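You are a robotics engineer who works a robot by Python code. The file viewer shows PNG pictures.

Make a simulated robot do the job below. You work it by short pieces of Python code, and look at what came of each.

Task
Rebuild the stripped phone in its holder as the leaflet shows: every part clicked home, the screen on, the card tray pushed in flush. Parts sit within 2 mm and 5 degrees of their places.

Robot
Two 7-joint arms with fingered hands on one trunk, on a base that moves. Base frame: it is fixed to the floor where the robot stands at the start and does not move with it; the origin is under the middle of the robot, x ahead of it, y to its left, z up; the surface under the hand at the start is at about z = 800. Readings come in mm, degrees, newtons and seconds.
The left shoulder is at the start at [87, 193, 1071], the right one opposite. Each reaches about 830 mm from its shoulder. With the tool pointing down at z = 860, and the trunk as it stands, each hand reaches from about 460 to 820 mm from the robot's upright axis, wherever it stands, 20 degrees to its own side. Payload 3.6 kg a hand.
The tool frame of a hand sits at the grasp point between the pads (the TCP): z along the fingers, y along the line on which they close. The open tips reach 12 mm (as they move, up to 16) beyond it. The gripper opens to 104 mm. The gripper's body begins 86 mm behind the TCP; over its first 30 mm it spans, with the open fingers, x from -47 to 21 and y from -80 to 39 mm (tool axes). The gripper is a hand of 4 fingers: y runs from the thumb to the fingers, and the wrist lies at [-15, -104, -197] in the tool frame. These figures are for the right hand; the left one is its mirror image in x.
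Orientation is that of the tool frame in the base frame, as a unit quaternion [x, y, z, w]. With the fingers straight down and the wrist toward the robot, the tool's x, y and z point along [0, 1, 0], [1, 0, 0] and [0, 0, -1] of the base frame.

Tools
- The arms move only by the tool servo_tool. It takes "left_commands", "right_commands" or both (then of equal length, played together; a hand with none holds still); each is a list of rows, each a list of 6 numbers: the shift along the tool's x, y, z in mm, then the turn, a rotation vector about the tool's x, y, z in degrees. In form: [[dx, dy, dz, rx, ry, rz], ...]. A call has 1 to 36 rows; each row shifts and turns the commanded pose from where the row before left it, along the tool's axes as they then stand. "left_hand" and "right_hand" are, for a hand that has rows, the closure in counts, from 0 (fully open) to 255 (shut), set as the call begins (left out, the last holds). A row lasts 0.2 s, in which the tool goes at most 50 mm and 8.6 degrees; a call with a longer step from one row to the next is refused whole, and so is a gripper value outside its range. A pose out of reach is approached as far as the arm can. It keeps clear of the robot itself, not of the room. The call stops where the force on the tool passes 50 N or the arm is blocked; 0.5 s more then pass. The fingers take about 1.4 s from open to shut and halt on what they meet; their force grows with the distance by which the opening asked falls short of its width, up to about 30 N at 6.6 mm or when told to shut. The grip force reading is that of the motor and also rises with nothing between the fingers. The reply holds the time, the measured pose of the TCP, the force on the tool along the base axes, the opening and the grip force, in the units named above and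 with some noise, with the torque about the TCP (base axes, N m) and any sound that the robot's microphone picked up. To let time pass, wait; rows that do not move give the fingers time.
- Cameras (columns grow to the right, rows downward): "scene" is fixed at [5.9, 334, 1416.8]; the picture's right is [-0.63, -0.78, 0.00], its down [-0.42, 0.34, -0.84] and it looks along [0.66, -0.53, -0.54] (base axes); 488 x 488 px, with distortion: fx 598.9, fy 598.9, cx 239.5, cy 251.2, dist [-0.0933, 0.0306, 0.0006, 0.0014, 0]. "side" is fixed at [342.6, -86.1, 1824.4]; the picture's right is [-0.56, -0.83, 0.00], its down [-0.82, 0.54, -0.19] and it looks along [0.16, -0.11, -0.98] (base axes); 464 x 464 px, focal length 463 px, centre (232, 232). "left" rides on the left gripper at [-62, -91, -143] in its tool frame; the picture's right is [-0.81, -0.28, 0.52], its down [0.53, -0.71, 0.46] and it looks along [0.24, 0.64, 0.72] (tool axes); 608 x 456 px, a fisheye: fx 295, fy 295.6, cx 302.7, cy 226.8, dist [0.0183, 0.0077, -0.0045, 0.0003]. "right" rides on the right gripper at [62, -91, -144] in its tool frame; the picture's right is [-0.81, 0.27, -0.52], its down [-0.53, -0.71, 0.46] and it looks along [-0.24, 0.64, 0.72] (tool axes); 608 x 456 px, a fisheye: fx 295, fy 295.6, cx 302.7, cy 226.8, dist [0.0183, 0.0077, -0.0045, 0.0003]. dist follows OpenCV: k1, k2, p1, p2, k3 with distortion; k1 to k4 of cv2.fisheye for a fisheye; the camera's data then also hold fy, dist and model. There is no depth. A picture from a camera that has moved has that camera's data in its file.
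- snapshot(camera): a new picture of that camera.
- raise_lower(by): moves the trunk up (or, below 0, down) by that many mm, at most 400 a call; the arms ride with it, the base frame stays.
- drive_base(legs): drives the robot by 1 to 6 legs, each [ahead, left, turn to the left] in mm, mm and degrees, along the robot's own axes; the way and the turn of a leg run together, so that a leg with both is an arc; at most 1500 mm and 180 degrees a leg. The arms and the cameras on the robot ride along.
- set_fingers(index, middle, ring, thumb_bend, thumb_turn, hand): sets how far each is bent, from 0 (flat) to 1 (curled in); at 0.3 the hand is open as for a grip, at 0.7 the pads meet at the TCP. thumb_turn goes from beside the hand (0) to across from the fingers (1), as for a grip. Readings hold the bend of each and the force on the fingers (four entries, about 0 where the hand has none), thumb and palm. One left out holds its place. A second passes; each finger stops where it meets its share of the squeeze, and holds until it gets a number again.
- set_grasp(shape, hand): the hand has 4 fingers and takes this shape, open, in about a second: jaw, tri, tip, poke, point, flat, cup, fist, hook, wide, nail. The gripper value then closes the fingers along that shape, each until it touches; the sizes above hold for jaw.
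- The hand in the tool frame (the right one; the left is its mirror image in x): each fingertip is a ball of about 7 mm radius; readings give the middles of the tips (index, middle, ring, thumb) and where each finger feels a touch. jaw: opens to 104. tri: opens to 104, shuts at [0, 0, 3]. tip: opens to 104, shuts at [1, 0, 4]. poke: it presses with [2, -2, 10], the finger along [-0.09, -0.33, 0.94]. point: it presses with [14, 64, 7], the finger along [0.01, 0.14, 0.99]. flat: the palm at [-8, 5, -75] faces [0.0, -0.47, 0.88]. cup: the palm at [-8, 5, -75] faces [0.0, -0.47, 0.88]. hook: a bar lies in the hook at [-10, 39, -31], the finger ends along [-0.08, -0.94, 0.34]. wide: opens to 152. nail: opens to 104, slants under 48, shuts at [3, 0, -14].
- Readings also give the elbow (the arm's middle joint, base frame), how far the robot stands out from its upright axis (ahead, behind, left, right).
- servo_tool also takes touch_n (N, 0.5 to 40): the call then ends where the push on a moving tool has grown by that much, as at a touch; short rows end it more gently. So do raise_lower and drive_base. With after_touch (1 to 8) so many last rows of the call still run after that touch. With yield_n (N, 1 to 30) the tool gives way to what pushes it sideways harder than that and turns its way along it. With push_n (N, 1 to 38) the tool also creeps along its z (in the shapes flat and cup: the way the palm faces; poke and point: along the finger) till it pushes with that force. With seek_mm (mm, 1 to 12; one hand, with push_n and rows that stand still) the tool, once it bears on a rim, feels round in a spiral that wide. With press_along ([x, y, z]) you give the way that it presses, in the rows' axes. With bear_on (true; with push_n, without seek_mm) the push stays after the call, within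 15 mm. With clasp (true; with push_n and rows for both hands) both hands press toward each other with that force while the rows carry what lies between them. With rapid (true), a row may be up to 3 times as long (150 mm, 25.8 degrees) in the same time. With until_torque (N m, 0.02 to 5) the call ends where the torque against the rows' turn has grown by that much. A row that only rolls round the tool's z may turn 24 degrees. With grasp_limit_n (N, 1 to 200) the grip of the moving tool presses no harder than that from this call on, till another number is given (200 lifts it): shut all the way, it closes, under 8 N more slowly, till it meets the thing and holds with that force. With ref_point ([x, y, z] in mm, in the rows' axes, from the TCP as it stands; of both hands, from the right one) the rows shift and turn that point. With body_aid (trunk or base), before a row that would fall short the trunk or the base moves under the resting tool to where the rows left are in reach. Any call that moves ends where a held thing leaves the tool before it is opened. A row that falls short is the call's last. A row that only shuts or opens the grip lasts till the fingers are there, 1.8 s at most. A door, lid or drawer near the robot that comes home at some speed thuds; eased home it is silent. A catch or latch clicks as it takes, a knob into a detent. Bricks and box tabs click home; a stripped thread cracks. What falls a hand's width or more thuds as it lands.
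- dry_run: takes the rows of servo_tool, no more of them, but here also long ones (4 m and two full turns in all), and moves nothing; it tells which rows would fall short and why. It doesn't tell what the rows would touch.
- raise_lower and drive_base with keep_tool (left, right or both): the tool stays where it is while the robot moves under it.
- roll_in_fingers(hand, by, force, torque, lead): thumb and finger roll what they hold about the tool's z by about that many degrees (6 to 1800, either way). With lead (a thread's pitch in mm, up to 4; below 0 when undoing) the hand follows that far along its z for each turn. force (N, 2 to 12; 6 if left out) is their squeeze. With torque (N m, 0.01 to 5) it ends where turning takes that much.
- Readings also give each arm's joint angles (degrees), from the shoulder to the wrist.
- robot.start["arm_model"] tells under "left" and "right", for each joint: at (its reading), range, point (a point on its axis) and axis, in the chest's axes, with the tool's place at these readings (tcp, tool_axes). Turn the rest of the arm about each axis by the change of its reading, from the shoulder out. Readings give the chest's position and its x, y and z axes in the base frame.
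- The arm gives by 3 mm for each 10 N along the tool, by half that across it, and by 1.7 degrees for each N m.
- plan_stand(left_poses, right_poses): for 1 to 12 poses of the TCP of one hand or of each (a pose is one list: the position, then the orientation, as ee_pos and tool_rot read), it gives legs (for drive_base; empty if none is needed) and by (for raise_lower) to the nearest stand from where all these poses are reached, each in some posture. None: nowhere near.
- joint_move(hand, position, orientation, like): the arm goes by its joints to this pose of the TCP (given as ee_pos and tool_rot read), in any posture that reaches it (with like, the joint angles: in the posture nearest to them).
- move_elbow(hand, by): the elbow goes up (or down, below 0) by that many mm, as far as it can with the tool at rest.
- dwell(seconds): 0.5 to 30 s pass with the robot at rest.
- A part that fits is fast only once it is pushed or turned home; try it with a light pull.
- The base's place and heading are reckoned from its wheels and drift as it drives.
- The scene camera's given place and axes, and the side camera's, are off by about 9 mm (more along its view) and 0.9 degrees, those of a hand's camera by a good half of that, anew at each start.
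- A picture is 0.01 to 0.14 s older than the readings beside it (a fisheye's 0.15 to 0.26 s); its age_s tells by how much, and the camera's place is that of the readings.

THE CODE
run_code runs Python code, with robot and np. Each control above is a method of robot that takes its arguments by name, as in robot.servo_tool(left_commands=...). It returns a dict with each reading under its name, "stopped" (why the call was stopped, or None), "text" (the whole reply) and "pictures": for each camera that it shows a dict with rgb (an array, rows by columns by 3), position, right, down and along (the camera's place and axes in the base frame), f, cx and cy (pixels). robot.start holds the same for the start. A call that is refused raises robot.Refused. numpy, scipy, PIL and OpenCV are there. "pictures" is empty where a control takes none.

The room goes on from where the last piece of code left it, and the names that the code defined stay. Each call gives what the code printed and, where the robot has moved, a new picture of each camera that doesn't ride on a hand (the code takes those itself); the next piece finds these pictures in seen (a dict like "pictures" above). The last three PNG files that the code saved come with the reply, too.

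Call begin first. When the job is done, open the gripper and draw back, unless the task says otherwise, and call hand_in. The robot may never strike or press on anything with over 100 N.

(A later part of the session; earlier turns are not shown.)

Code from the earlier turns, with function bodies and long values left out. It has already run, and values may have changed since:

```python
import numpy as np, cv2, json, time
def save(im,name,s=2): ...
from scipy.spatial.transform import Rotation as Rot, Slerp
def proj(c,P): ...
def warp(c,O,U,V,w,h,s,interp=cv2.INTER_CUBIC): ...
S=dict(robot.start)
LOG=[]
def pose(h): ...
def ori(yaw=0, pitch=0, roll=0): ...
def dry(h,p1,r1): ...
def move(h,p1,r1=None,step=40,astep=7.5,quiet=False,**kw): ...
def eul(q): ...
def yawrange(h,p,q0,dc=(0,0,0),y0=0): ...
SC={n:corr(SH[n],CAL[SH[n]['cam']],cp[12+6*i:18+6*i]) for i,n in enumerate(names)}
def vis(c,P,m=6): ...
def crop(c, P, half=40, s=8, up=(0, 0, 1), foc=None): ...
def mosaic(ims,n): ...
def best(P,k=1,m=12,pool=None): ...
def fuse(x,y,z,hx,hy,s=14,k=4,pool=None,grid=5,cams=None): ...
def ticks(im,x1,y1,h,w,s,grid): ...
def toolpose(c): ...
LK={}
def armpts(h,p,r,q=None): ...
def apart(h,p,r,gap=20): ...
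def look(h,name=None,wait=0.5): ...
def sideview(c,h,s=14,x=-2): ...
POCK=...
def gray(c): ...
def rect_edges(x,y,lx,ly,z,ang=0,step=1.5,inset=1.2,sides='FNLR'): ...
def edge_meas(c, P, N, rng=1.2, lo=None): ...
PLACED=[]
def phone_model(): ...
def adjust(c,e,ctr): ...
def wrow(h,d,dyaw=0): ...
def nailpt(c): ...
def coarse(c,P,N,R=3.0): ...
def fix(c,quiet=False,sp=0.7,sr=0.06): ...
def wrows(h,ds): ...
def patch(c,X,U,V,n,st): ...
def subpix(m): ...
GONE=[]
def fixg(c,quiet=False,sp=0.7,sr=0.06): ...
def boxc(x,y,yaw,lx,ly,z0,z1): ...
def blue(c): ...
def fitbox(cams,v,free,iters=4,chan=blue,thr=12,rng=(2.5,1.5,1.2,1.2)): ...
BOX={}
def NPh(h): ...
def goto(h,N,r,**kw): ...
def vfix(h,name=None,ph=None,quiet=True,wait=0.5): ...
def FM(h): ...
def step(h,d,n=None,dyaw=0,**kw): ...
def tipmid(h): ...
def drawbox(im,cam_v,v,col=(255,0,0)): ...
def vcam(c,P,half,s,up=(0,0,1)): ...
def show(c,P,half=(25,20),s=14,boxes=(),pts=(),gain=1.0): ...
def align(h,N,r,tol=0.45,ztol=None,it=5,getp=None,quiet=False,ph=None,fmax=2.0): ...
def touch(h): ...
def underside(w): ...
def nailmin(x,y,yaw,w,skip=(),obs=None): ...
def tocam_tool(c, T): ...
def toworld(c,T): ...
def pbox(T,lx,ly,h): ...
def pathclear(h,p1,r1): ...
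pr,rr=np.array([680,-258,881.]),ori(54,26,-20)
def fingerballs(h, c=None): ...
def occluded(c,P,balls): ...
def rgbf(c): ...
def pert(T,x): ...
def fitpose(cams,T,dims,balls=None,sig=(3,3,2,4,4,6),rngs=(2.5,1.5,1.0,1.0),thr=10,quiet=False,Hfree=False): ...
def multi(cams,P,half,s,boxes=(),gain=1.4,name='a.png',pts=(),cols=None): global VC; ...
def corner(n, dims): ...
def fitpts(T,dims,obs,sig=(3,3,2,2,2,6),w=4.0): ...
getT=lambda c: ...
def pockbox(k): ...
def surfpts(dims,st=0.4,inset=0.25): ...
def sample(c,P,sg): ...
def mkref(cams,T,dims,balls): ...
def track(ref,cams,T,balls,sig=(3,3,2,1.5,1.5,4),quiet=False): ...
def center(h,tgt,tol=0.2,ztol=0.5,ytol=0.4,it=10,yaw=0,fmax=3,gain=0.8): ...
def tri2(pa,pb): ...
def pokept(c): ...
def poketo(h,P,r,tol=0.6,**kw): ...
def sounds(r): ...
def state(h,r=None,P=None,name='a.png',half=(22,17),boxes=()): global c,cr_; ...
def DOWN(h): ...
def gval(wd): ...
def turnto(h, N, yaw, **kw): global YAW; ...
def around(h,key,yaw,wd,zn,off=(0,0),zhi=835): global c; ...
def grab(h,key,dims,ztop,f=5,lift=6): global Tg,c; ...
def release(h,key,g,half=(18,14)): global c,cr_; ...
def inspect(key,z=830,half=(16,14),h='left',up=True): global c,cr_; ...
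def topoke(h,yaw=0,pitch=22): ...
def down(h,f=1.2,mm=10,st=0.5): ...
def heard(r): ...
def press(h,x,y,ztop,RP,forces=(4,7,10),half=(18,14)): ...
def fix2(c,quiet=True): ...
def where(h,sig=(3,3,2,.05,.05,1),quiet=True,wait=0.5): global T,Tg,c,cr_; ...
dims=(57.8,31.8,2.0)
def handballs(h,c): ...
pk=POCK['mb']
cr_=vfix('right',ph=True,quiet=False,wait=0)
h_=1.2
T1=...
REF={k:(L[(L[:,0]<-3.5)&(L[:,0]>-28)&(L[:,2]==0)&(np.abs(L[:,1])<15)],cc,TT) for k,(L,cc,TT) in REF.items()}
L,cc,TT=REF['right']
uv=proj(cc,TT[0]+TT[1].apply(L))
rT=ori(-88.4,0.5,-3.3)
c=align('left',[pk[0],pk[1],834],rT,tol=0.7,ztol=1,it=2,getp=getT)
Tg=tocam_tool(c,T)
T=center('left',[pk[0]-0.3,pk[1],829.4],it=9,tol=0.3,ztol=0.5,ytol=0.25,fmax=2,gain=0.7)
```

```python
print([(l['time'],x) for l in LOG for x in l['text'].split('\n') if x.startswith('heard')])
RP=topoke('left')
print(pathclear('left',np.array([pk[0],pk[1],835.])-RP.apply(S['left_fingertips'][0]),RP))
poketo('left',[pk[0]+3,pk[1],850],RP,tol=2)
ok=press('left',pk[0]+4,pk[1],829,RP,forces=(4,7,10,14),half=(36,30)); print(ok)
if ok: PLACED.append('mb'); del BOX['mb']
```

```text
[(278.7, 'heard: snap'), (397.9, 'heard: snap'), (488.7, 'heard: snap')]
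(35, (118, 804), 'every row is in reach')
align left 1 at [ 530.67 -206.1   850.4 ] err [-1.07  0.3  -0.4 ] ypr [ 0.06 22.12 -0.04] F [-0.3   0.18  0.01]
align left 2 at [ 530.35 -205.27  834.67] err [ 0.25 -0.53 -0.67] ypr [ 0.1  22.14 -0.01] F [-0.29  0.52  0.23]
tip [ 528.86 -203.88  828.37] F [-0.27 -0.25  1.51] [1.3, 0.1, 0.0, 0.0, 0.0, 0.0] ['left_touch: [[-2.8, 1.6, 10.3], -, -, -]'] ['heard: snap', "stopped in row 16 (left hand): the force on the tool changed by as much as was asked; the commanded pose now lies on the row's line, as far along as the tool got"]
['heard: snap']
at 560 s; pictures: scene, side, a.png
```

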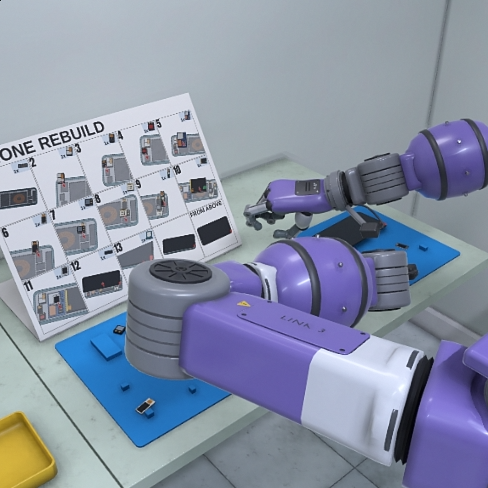

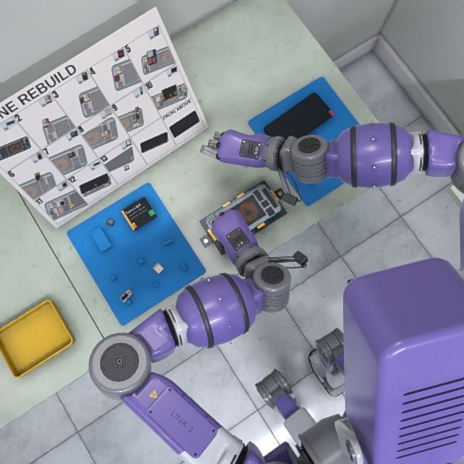

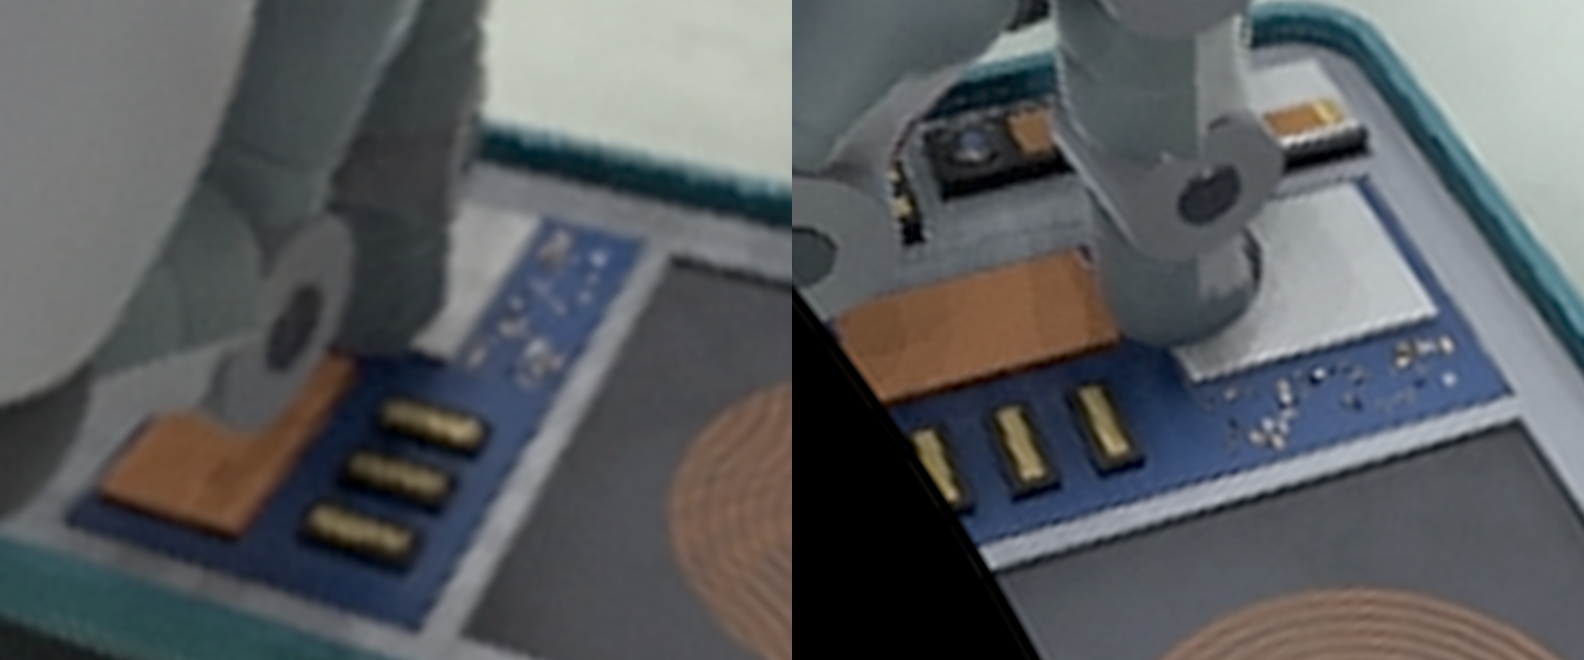

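```python
step('left',[0,0,25])
pr=np.array([678,-378,881.]); print(pathclear('right',pr,rr)); move('right',pr,rr)
move('left',[560,0,880],ori(0),quiet=True)
move('left',[570,120,860],ori(10),quiet=True)
c=vfix('left',quiet=False); LK['mot_top']=c; print(c['position'])
w,m,n=fitbox([c],(519.2,67.8,-76.2,26.9,11.9,804,806.8),[0,1,2]); print(w,m); BOX['mot']=w
def partview(c,b,z,s=18,m=3):
    Rb=Rot.from_euler('z',b[2],degrees=True); hx,hy=b[3]/2+m,b[4]/2+m
    im=warp(c,np.array([b[0],b[1],z])+Rb.apply([hx,hy,0]),Rb.apply([0,-1,0]),Rb.apply([-1,0,0]),2*hy,2*hx,s).copy(); ticks(im,hx,hy,2*hx,2*hy,s,2); return im
save(partview(c,w,807,22),'b.png',1)
GONE.append(np.array([w[0],w[1],18]))
around('left','mot',w[2],34,804.6)
```

```text
(41, (80, 843), 'every row is in reach')
right t 562.2 p [ 679.6 -378.5  880.6] ypr [ 54.   26.1 -20.2] F [-0.5, 0.9, -0.3] w 22.6 g 0.0 stop None ["right joints allow a turn about the tool's z of: [120.0, -70.0]"]
fixg left [ 0.14  0.14 -0.6  -0.04  0.05 -0.03] n 69 med px 0.13
[ 497.95   46.82 1002.27]
[519.25  67.76 -75.41  26.9   11.9  804.   806.8 ] 0.25055478929730174
nailmin {}
left t 572.0 p [523.2  65.9 829. ] ypr [-75.3   0.2  -0.3] F [0.6, 0.1, -0.2] w 35.1 g 0.1 stop None ["left joints allow a turn about the tool's z of: [130.0, -200.0]"]
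fixg failed 4
fixg failed 4
fixg failed 4
align left 2 at [518.67  67.8  812.52] err [ 0.58 -0.04  0.08] ypr [-75.25   0.18  -0.24] F [-0.38  0.05 -0.26]
fixg failed 4
fixg failed 3
fixg failed 3
fixg failed 3
fixg failed 4
fixg failed 3
align left 5 at [520.5   67.95 804.11] err [-1.26 -0.19  0.49] ypr [-75.26   0.19  -0.23] F [-0.19  0.18 -0.55]
[[-1.8, 24.9, -14.0], [9.4, -3.5, -46.6], [25.3, -6.0, -55.4], [-1.5, -24.6, -15.0]] [0.0, 0.1, 0.1, 0.0, 0.1, 0.0] [117.5, 64.9, -94.9, 89.0, 121.0, -58.4, -63.7]
at 583 s; pictures: scene, side, b.png, a.png
```

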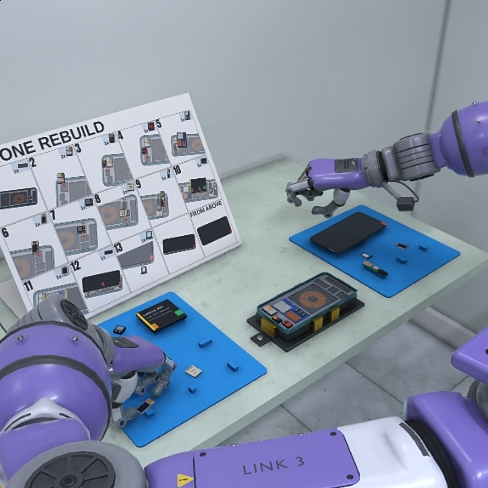

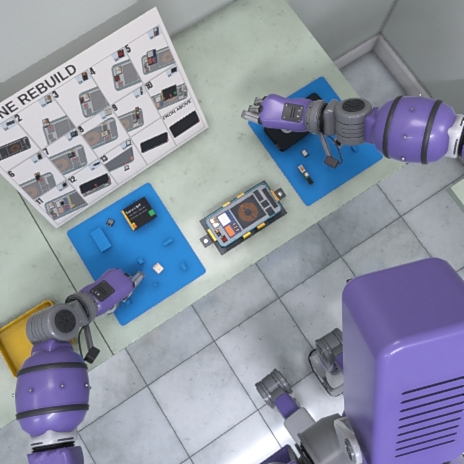

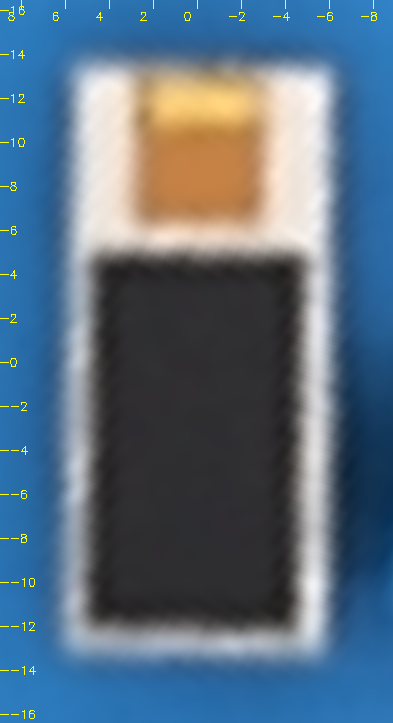

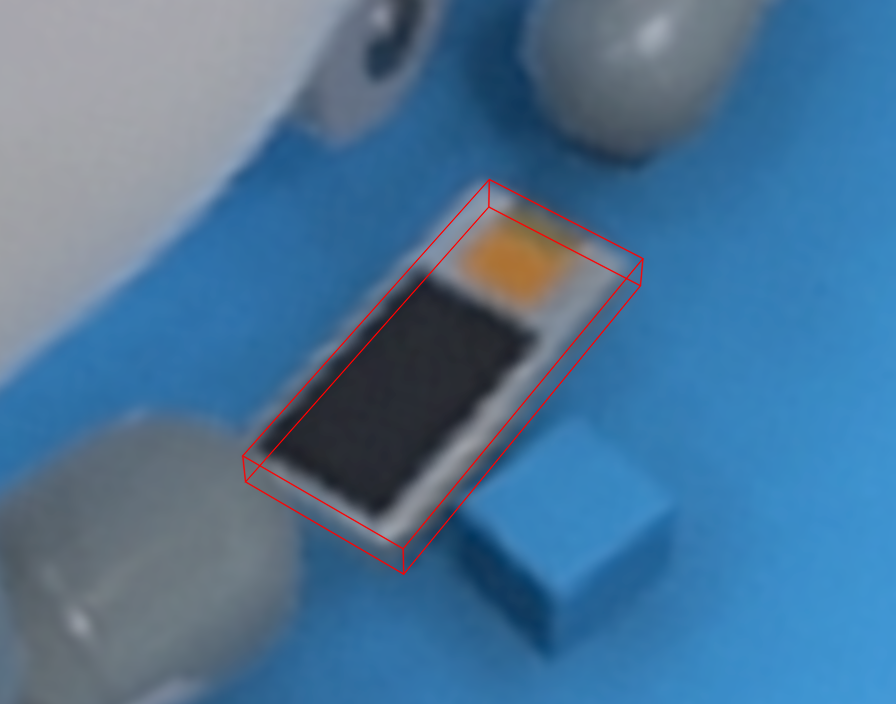

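```python
dims=(26.9,11.9,3.3); BOX['mot'][:3]=[519.8,67.9,-76.1]
grab('left','mot',dims,806.7)
```

```text
left t 584.6 p [522.9  68.2 798.2] ypr [-75.3   0.1  -0.2] F [0.7, -0.3, 1.8] w 21.5 g 4.5 stop None 
fixg failed 3
[[-2.5, 18.1, -12.7], [9.3, -3.8, -57.4], [25.0, -5.2, -63.1], [-2.9, -19.9, -14.9]] [5.2, 0.1, 0.1, 0.0, 5.8, 0.0] ['left_touch: [[1.0, 12.8, -7.7], -, -, [1.0, -13.4, -6.6]]']
fixg failed 4
21.6 [5.2, 0.1, 0.0, 0.0, 5.2, 0.0] ['left_touch: [[1.2, 13.0, -8.0], -, -, [1.1, -14.2, -6.9]]'] []
at 587 s; pictures: scene, side, a.png
```

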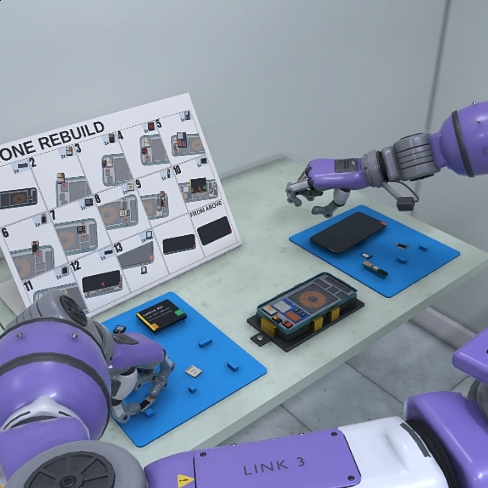

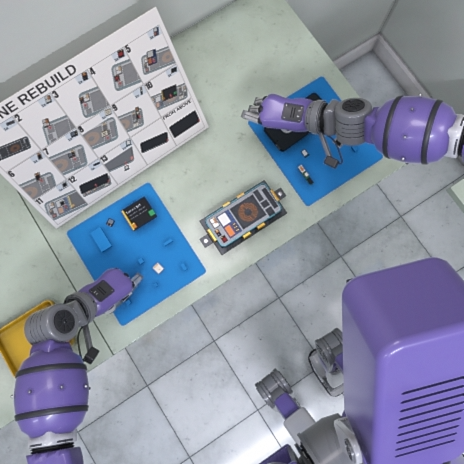

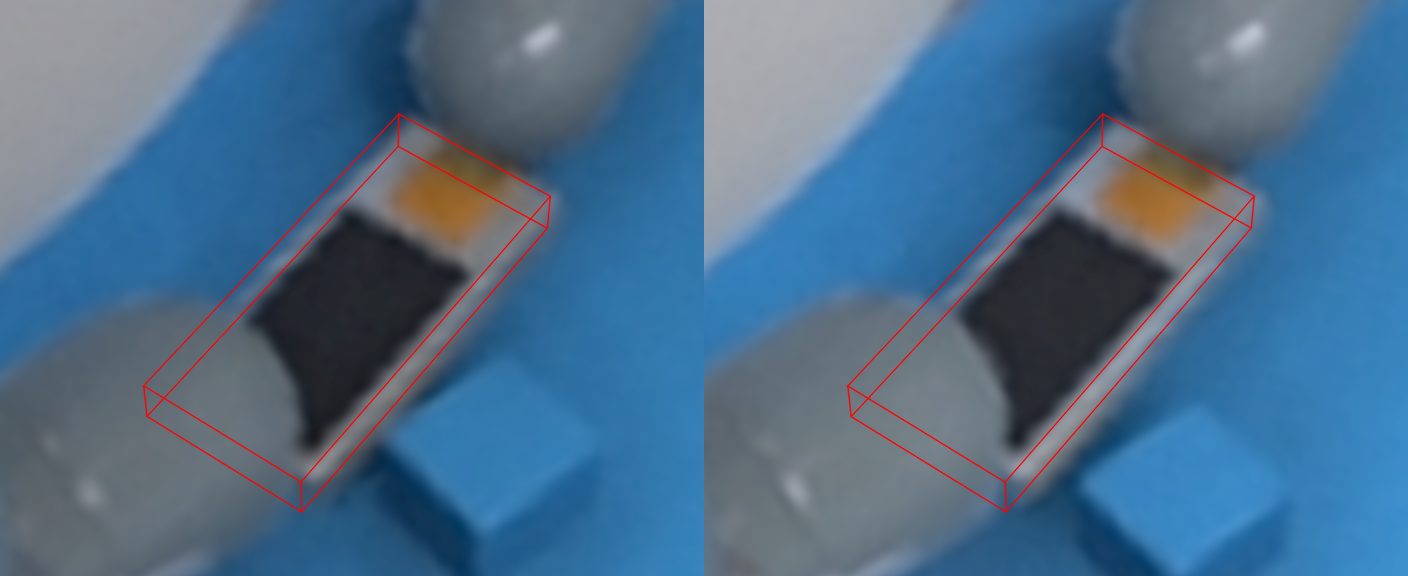

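```python
del BOX['mot']
step('left',[0,0,55],n=7)
goto('left',[545,-60,865],ori(0),step=20,astep=5)
pk=POCK['mot']; pc=pathclear('left',[pk[0]+1,pk[1]+3,835],ori(0)); print(pc)
if pc[0]>12 and pc[2].startswith('every'):
    goto('left',[pk[0]+1,pk[1],846],ori(0),step=20)
    c=vfix('left',quiet=False); cr_=vfix('right',ph=True,quiet=False,wait=0); T=toworld(c,Tg); print(S['left_finger forces'],S['left_width'],S['left_joint angles'])
    multi([c,cr_],T[0]-[0,0,2],(20,15),20,[(pbox(T,*dims),(255,0,0))],name='b.png'); multi([c,cr_],T[0]-[0,0,2],(20,15),20)
```

```text
left t 592.1 p [545.5 -57.  861.5] ypr [-0.1  0.3  0.2] F [-0.4, 1.1, 0.0] w 21.4 g 5.7 stop None ["left joints allow a turn about the tool's z of: [210.0, -120.0]"]
(41, (142, 821), 'every row is in reach')
left t 594.9 p [ 546.2 -292.5  837.9] ypr [-0.2  0.1 -0.1] F [0.7, -0.5, 0.0] w 21.5 g 5.1 stop None ["left joints allow a turn about the tool's z of: [140.0, -80.0]"]
fix left [-0.11 -0.58  0.12  0.04 -0.03  0.09] n 200 98 mad 0.053
fix right [-0.26 -0.32  0.57  0.01 -0.08  0.01] n 155 54 mad 0.04
[5.4, 0.0, 0.0, 0.0, 5.4, 0.0] 21.5 [124.3, 7.6, -98.1, 94.9, 52.2, -81.5, 92.5]
at 595 s; pictures: scene, side, b.png, a.png
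```

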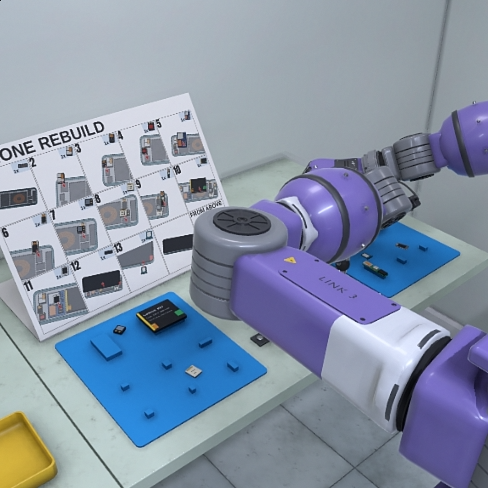

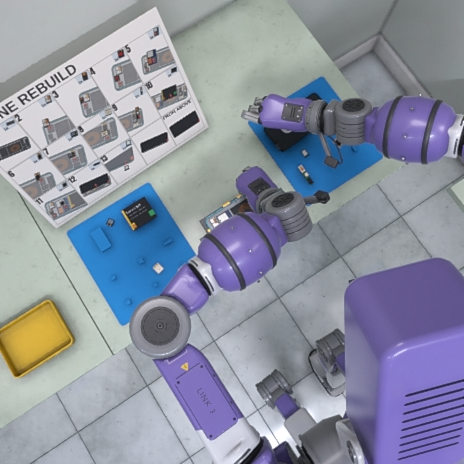

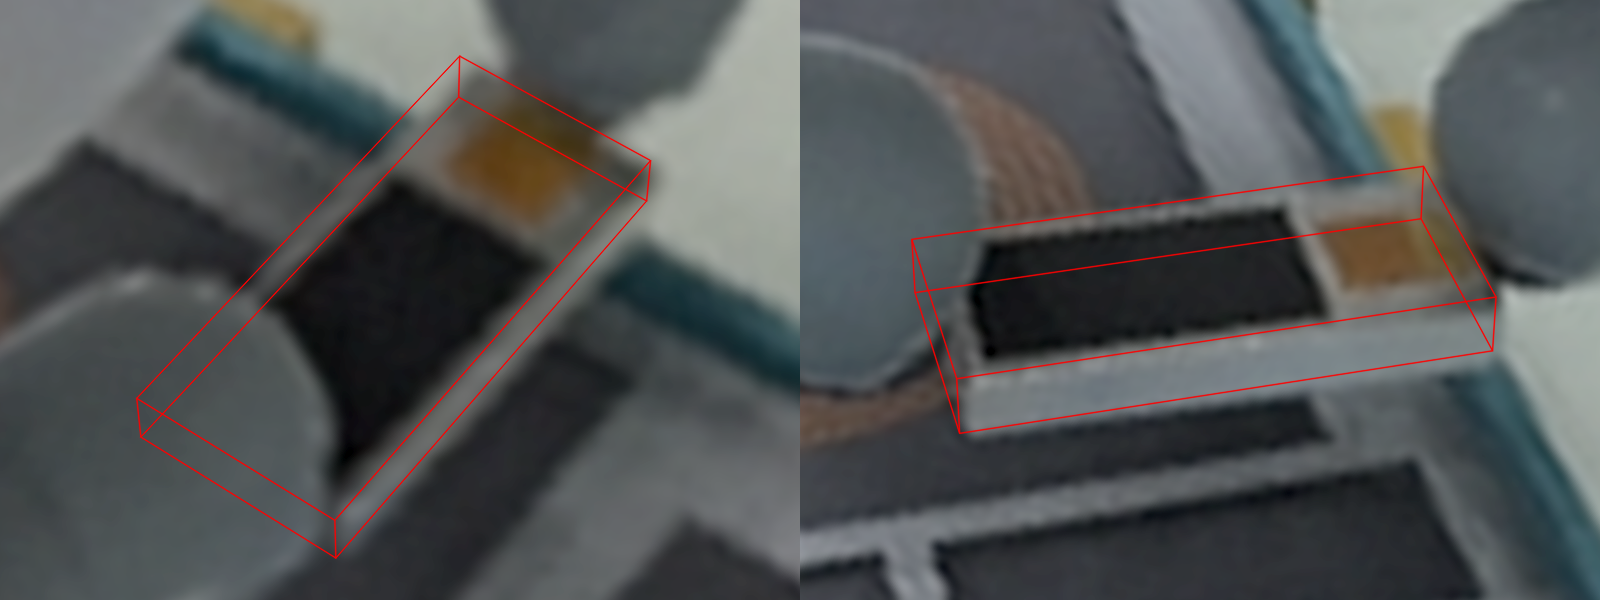

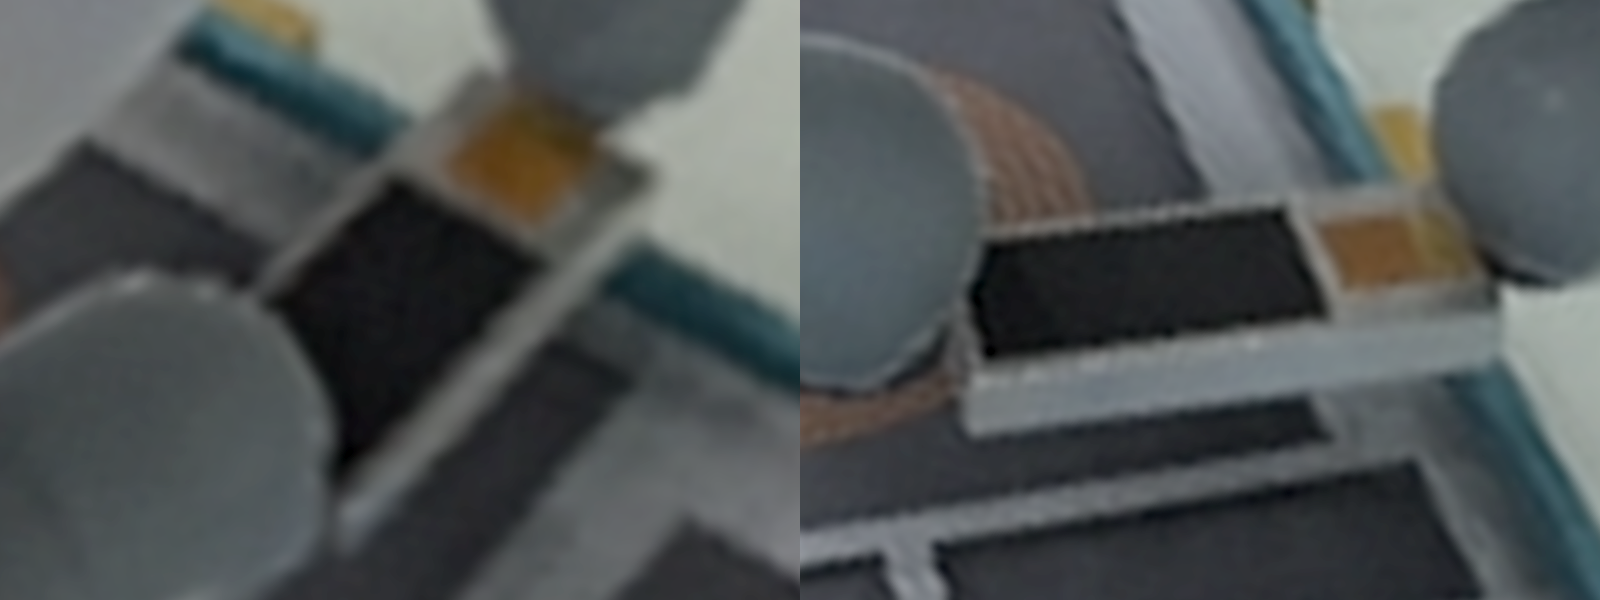

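```python
dims=(26.9,11.9,3.5)
T1=fitpts(T,dims,[('FLt',(470,65)),('FRt',(660,172)),('NRb',(345,562)),([4.9,4.8,.1],(395,175)),([4.9,-4.8,.1],(546,264)),([-12,-4.8,.1],(337,480)),
 ('NRt',(968,378)),('NRb',(968,438)),('FRt',(1502,308)),('FRb',(1500,362)),([4.9,4.8,.1],(1286,205)),([4.9,-4.8,.1],(1328,316)),([-12,-4.8,.1],(982,360))],sig=(3,3,2,4,3,4))
multi([c,cr_],T[0]-[0,0,2],(20,15),20,[(pbox(T1,*dims),(255,0,0))],name='c.png')
Tg=tocam_tool(c,T1); rT=Tg[1].inv(); print(Tg[0],eul(rT)); REF=mkref([c,cr_],T1,dims,fingerballs('left',c))
ztop=832.1+(-6.3-Tg[0][2]); print(ztop)
c=align('left',[pk[0],pk[1]-0.6,ztop+3],rT,tol=0.7,ztol=1,it=2,getp=getT)
tgt=np.array([pk[0],pk[1]-0.6,ztop+0.2])
T=center('left',tgt,it=14,tol=0.25,ztol=0.6,ytol=0.3,fmax=3,gain=0.7)
if np.abs(T[0][:2]-tgt[:2]).max()<0.35:
    release('left','mot',gval(27),half=(22,17)); inspect('mot',z=829.5,half=(16,18))
```

```text
fit [ 545.22 -295.86  846.72] ypr [-1.74  0.94 -0.79] res px [ 3. -2.  2. -5. -3. -3. -3. -3.  0. -4.  3.  4. -6.  1. -4. -0.  2.  1. -1.  4. -6.  5.  1. -0.  6. -0.]
[-3.15 -0.57 -8.23] [1.63 1.17 0.64]
834.0276987944098
align left 2 at [ 545.11 -297.6   837.29] err [ 0.09  1.3  -0.26] ypr [1.47 0.91 0.68] F [-0.15 -0.42 -0.27]
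0 err [-0.06  0.94 -2.88] yaw 0.47 F [0.16 0.16 0.01]
1 err [ 0.56 -0.46 -0.97] yaw -2.81 F [0.04 0.24 0.03]
2 err [-0.04  0.29 -1.  ] yaw -0.84 F [ 0.11 -0.3   0.27]
3 err [0.03 0.2  0.07] yaw 0.22 F [0.27 0.07 0.05]
26.8 [0.0, 0.1, 0.0, 0.1, 0.1, 0.0] []
[ 546.25 -296.19  832.46]
[ 513.91 -310.79  988.02]
at 608 s; pictures: scene, side, c.png, b.png, a.png
```

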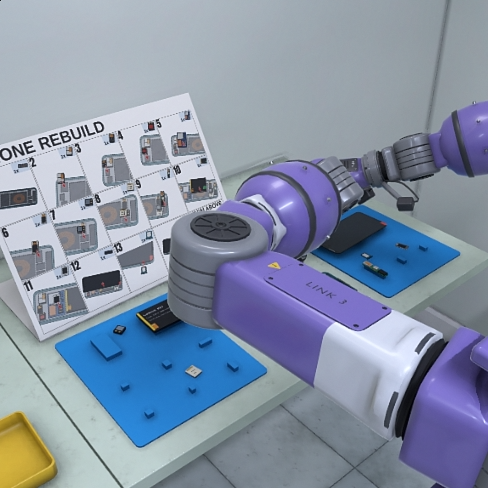

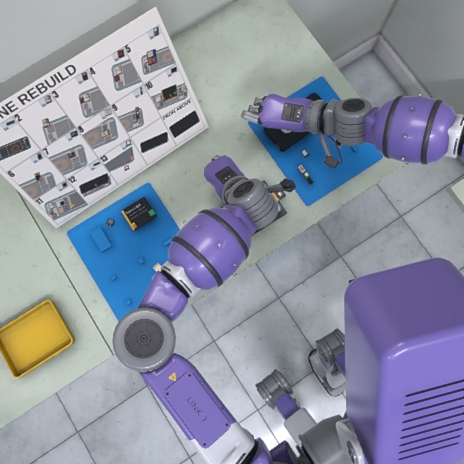

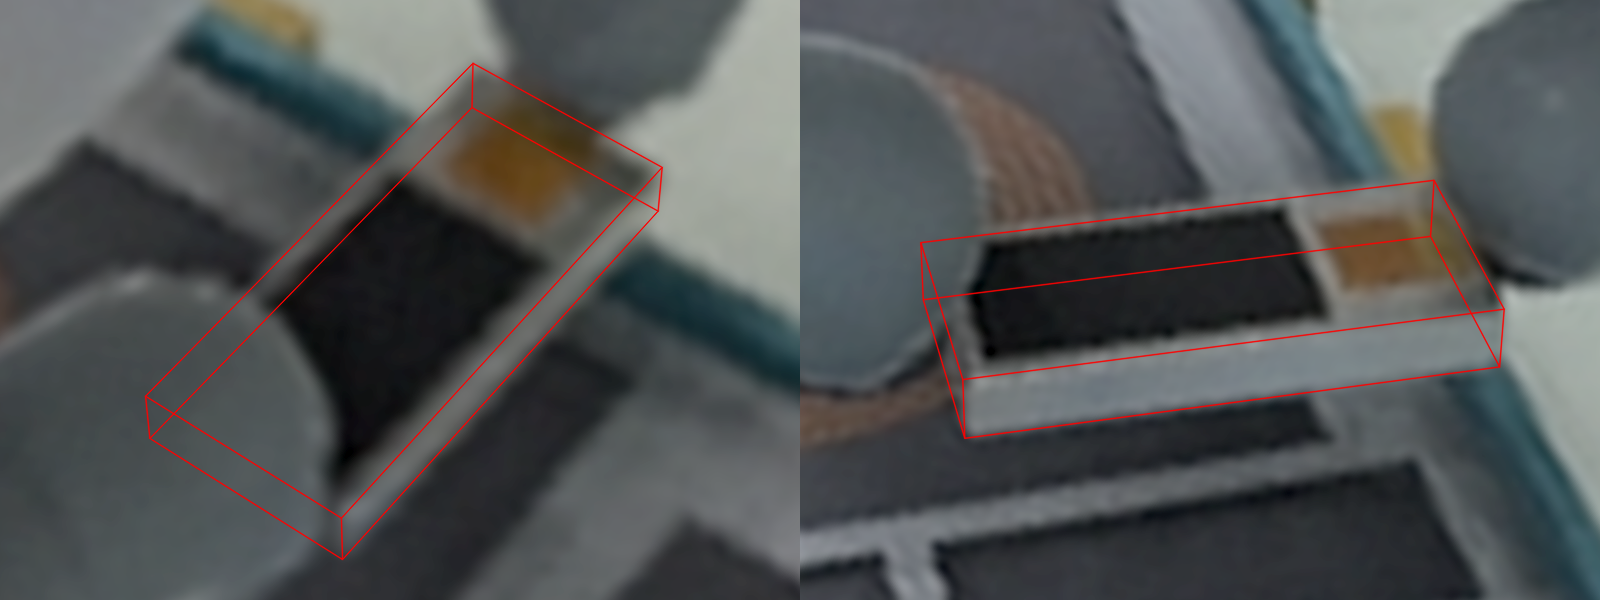

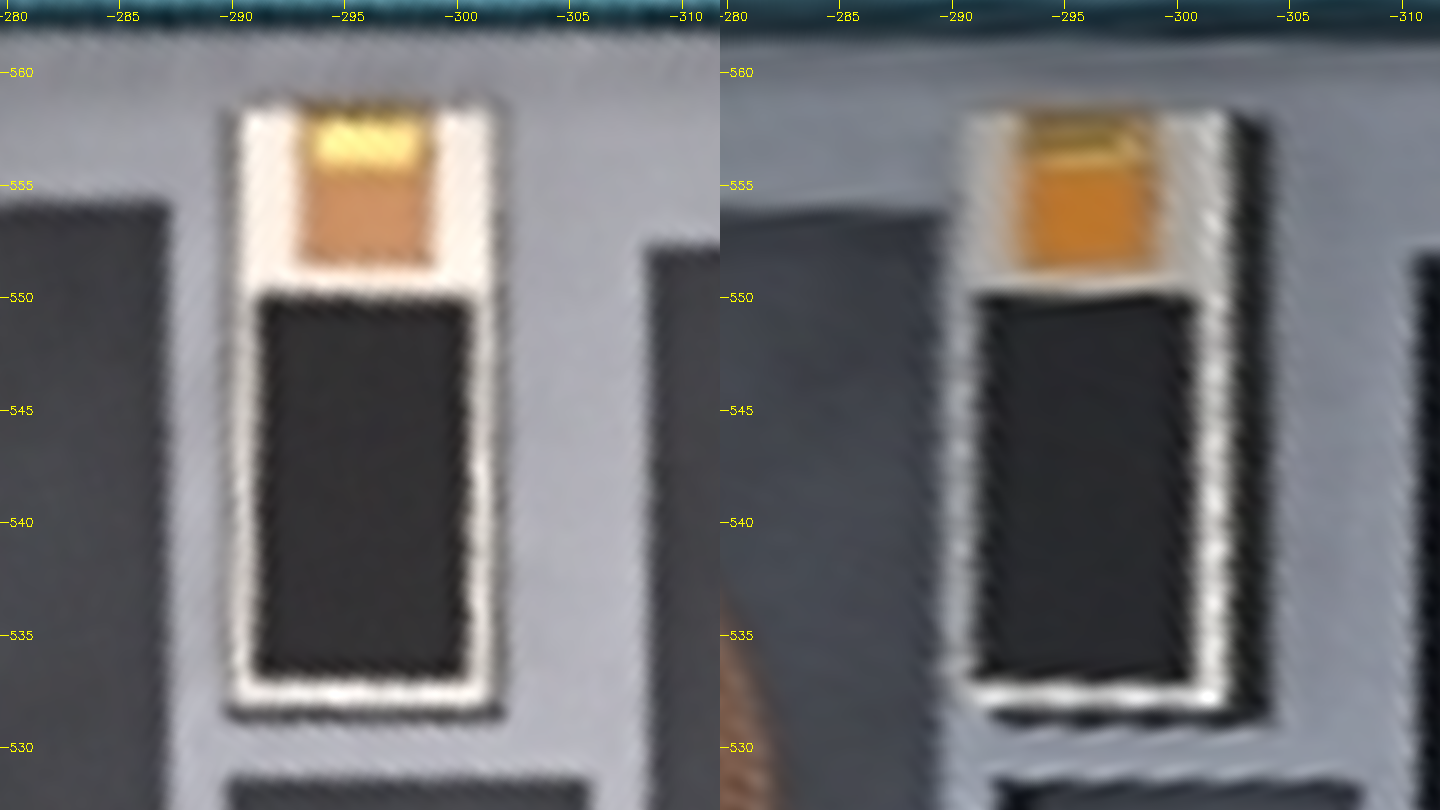

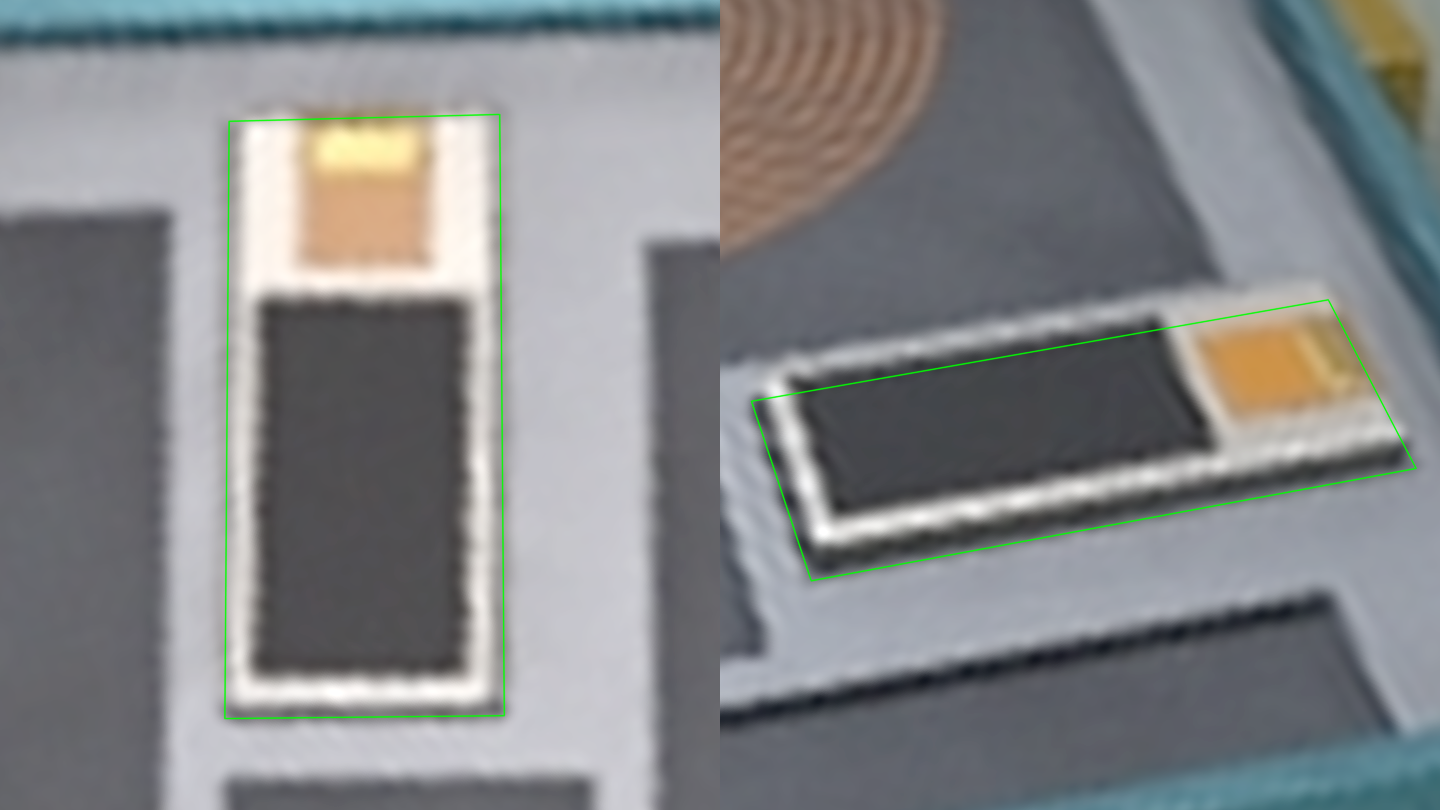

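```python
RP=topoke('left',0,18)
pc=pathclear('left',np.array([pk[0],pk[1],835.])-RP.apply(S['left_fingertips'][0]),RP); print(pc)
if pc[0]>10 and pc[2].startswith('every'):
    poketo('left',[pk[0],pk[1],850],RP,tol=2)
    ok=press('left',pk[0],pk[1],829.3,RP); print(ok)
    if ok:
        PLACED.append('mot'); step('left',[0,0,25])
        move('left',[600,-60,880],ori(0),quiet=True)
        print(pathclear('left',[690,75,865],ori(50)))
```

```text
(52, (104, 807), 'every row is in reach')
align left 1 at [ 544.71 -295.96  850.28] err [ 0.49  0.26 -0.28] ypr [ 0.12 17.79 -0.19] F [0.05 0.31 0.2 ]
align left 2 at [ 544.88 -295.75  833.85] err [0.32 0.05 0.45] ypr [ 0.01 18.08  0.3 ] F [ 0.07 -0.02  0.24]
tip [ 546.07 -295.17  828.97] F [ 0.11 -0.25  0.39] [0.3, 0.0, 0.0, 0.0, 0.0, 0.1] ['left_touch: [[-3.7, 0.8, 10.3], -, -, -]'] ["stopped in row 11 (left hand): the force on the tool changed by as much as was asked; the commanded pose now lies on the row's line, as far along as the tool got"]
tip [ 546.06 -295.06  828.71] F [-0.31  0.75  4.37] [3.8, 0.0, 0.0, 0.1, 0.0, 0.0] ['left_touch: [[-5.2, 3.5, 10.5], -, -, -]'] ['heard: snap']
['heard: snap']
(229, (31, 851), 'every row is in reach')
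at 625 s; pictures: scene, side, a.png
```

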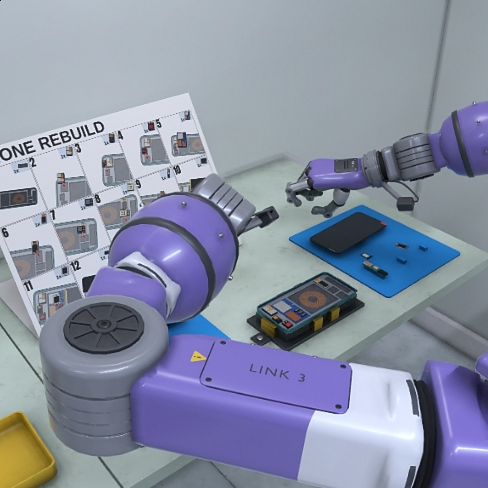

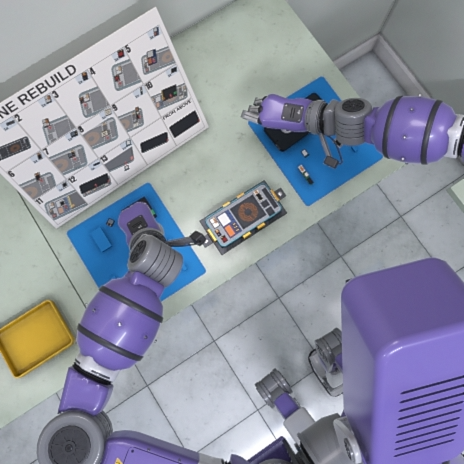

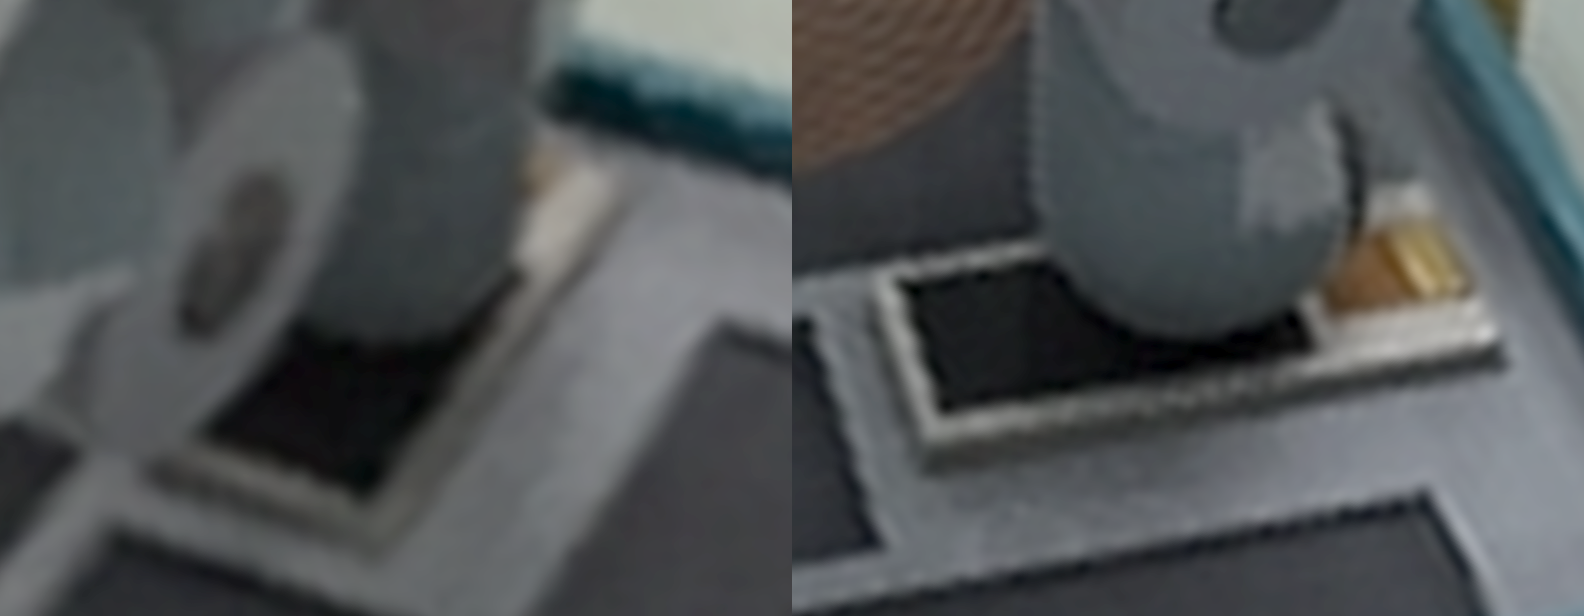

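```python
b=BOX['spk']
print(yawrange('left',[b[0],b[1],798],S['left_joint angles']))
print(dry('left',[b[0],b[1],800],ori(-147)))
for off in(0,1,2,3):
    print(off,nailmin(b[0]-0.54*off,b[1]+0.84*off,33,19,['spk']))
move('left',[680,85,868],ori(50),quiet=True)
c=vfix('left',quiet=False); LK['spk_top']=c; print(c['position'])
w,m,n=fitbox([c,SC['Ls3'],SC['Ls2']],(679.9,14.1,212.5,14.8,15.8,803.8,807),[0,1,2]); print(w,m); BOX['spk']=w
save(partview(c,w,807.2,22),'b.png',1); save(fuse(672,5,811.3,42,62,9,cams=[c],grid=10),'a.png',1)
```

```text
([-75, 95], array([121.,  42., -99.,  80.,  61., -52.,  51.]))
left hand would fall short: row 14, 15, 16, 17, 18, 19, 20 (row 14: the arm is stretched; short by 7.0 mm and 6.0 degrees; no clear posture reaches the last pose from here; it does with the base 200.0 mm ahead and 0.0 to the left; with body_aid the robot looks for a place from which the rows are in reach)
left fingertips at the last pose, as now bent (base frame): [[678.0, 14.0, 799.0], [688.0, 7.0, 849.0], [700.0, -4.0, 857.0], [679.0, 19.0, 843.0]]
0 {'bat': np.float64(805.9)}
1 {'bat': np.float64(802.1)}
2 {}
3 {}
fixg left [-0.08  0.21 -0.32  0.03  0.07  0.05] n 45 med px 0.22
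[ 671.73  -20.37 1010.49]
[679.92  14.31 211.69  14.8   15.8  803.8  807.  ] 0.20797770393600634
at 628 s; pictures: scene, side, b.png, a.png
```

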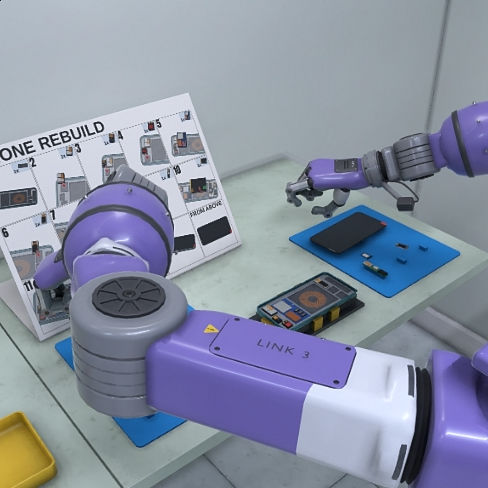

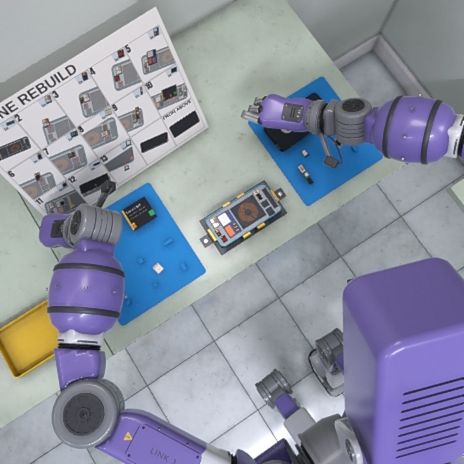

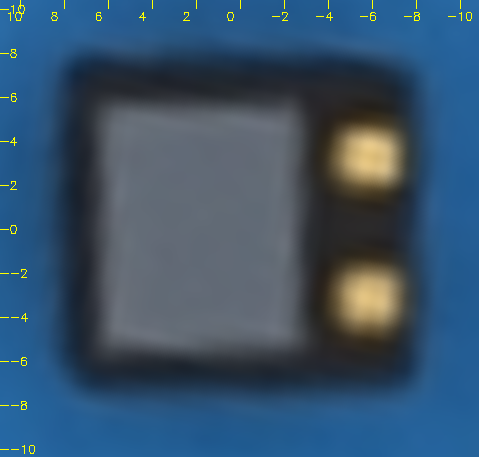

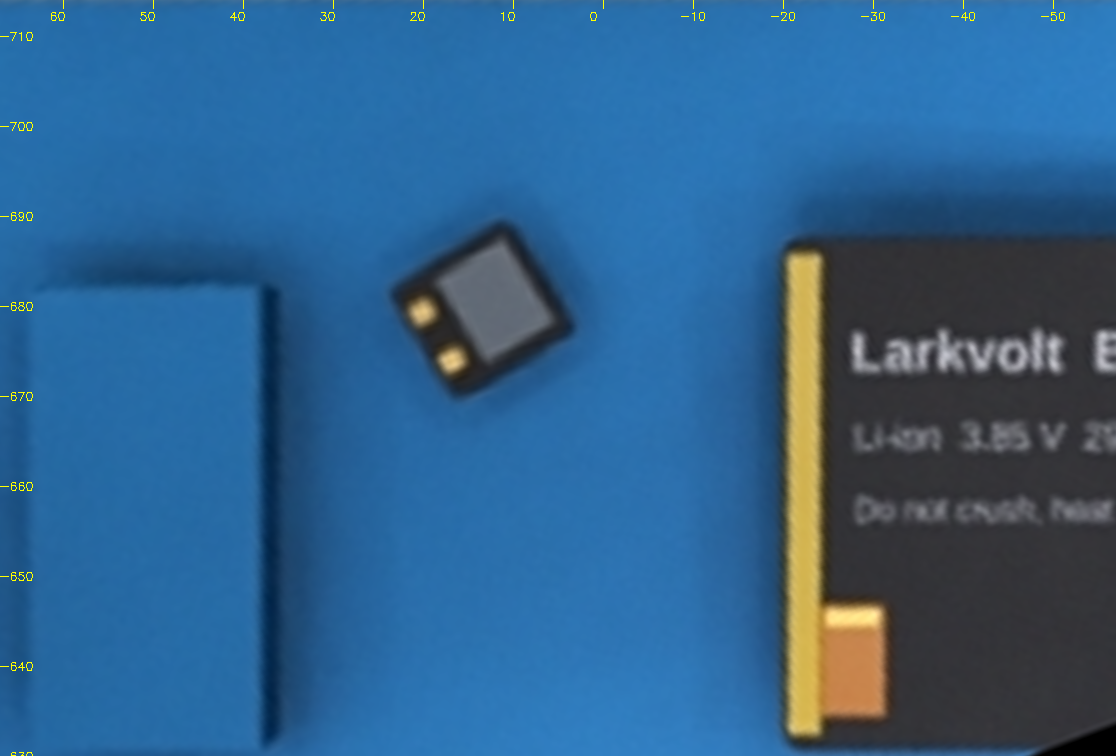

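```python
import inspect as _ins
print(BOX); print(POCK); print(PLACED); print(GONE)
print(pose('left')); print(pose('right'))
```

```text
{'spk': array([679.92,  14.31, 211.69,  14.8 ,  15.8 , 803.8 , 807.  ]), 'sim': array([532.18, -22.  ,  12.61,  19.  ,  16.  , 804.  , 806.69]), 'cov': array([ 554.79, -528.21,   16.41,   23.5 ,   13.5 ,  802.2 ,  804.06]), 'bat': array([664.3, -51. ,   0.2,  56. ,  62. , 811.3, 815.8])}
{'rcam': (546.1, -179.8, 23.4, 14.4), 'fcam': (522.6, -174.3, 16.4, 9.4), 'ear': (504.1, -178.3, 15.4, 11.4), 'mb': (526.6, -205.8, 58.4, 32.4), 'bat': (526.7, -255.7, 56.4, 62.4), 'mot': (545.2, -295.7, 27.4, 12.4), 'spk': (521.1, -297.7, 15.4, 16.4), 'sim': (500.6, -297.7, 19.4, 16.4), 'chg': (526.6, -314.1, 52.4, 11.4)}
['rcam', 'fcam', 'ear', 'mb', 'mot']
[array([597.59,  23.92,  18.  ]), array([509.01, -59.09,  14.  ]), array([496.54, -52.52,  14.  ]), array([582.99,  78.12,  13.  ]), array([574, -71,  38]), array([519.25,  67.76,  18.  ])]
(array([679.7,  82.4, 868.8]), Rotation.from_matrix(array([[-0.77,  0.64,  0.  ],
                            [ 0.64,  0.77,  0.  ],
                            [-0.  ,  0.  , -1.  ]])))
(array([ 679.6, -378.5,  880.7]), Rotation.from_matrix(array([[-0.67,  0.53,  0.52],
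                            [ 0.67,  0.73,  0.13],
                            [-0.31,  0.44, -0.84]])))
at 628 s; pictures: none, as the robot has not moved
```

```python
cL=look('left'); cR=look('right')
sc=robot.snapshot(camera='scene')['pictures']['scene']
from PIL import Image
Image.fromarray(cL['rgb']).resize((1216,912)).save('a.png')
Image.fromarray(cR['rgb']).resize((1216,912)).save('b.png')
Image.fromarray(sc['rgb']).resize((976,976)).save('c.png')
print(cL.keys())
```

```text
dict_keys(['position', 'right', 'down', 'along', 'f', 'cx', 'cy', 'fy', 'dist', 'model', 'age_s', 'rgb', 'tp', 'tr', 'cam', 'tips', 'q'])
at 629 s; pictures: scene, side, a.png, b.png, c.png
```

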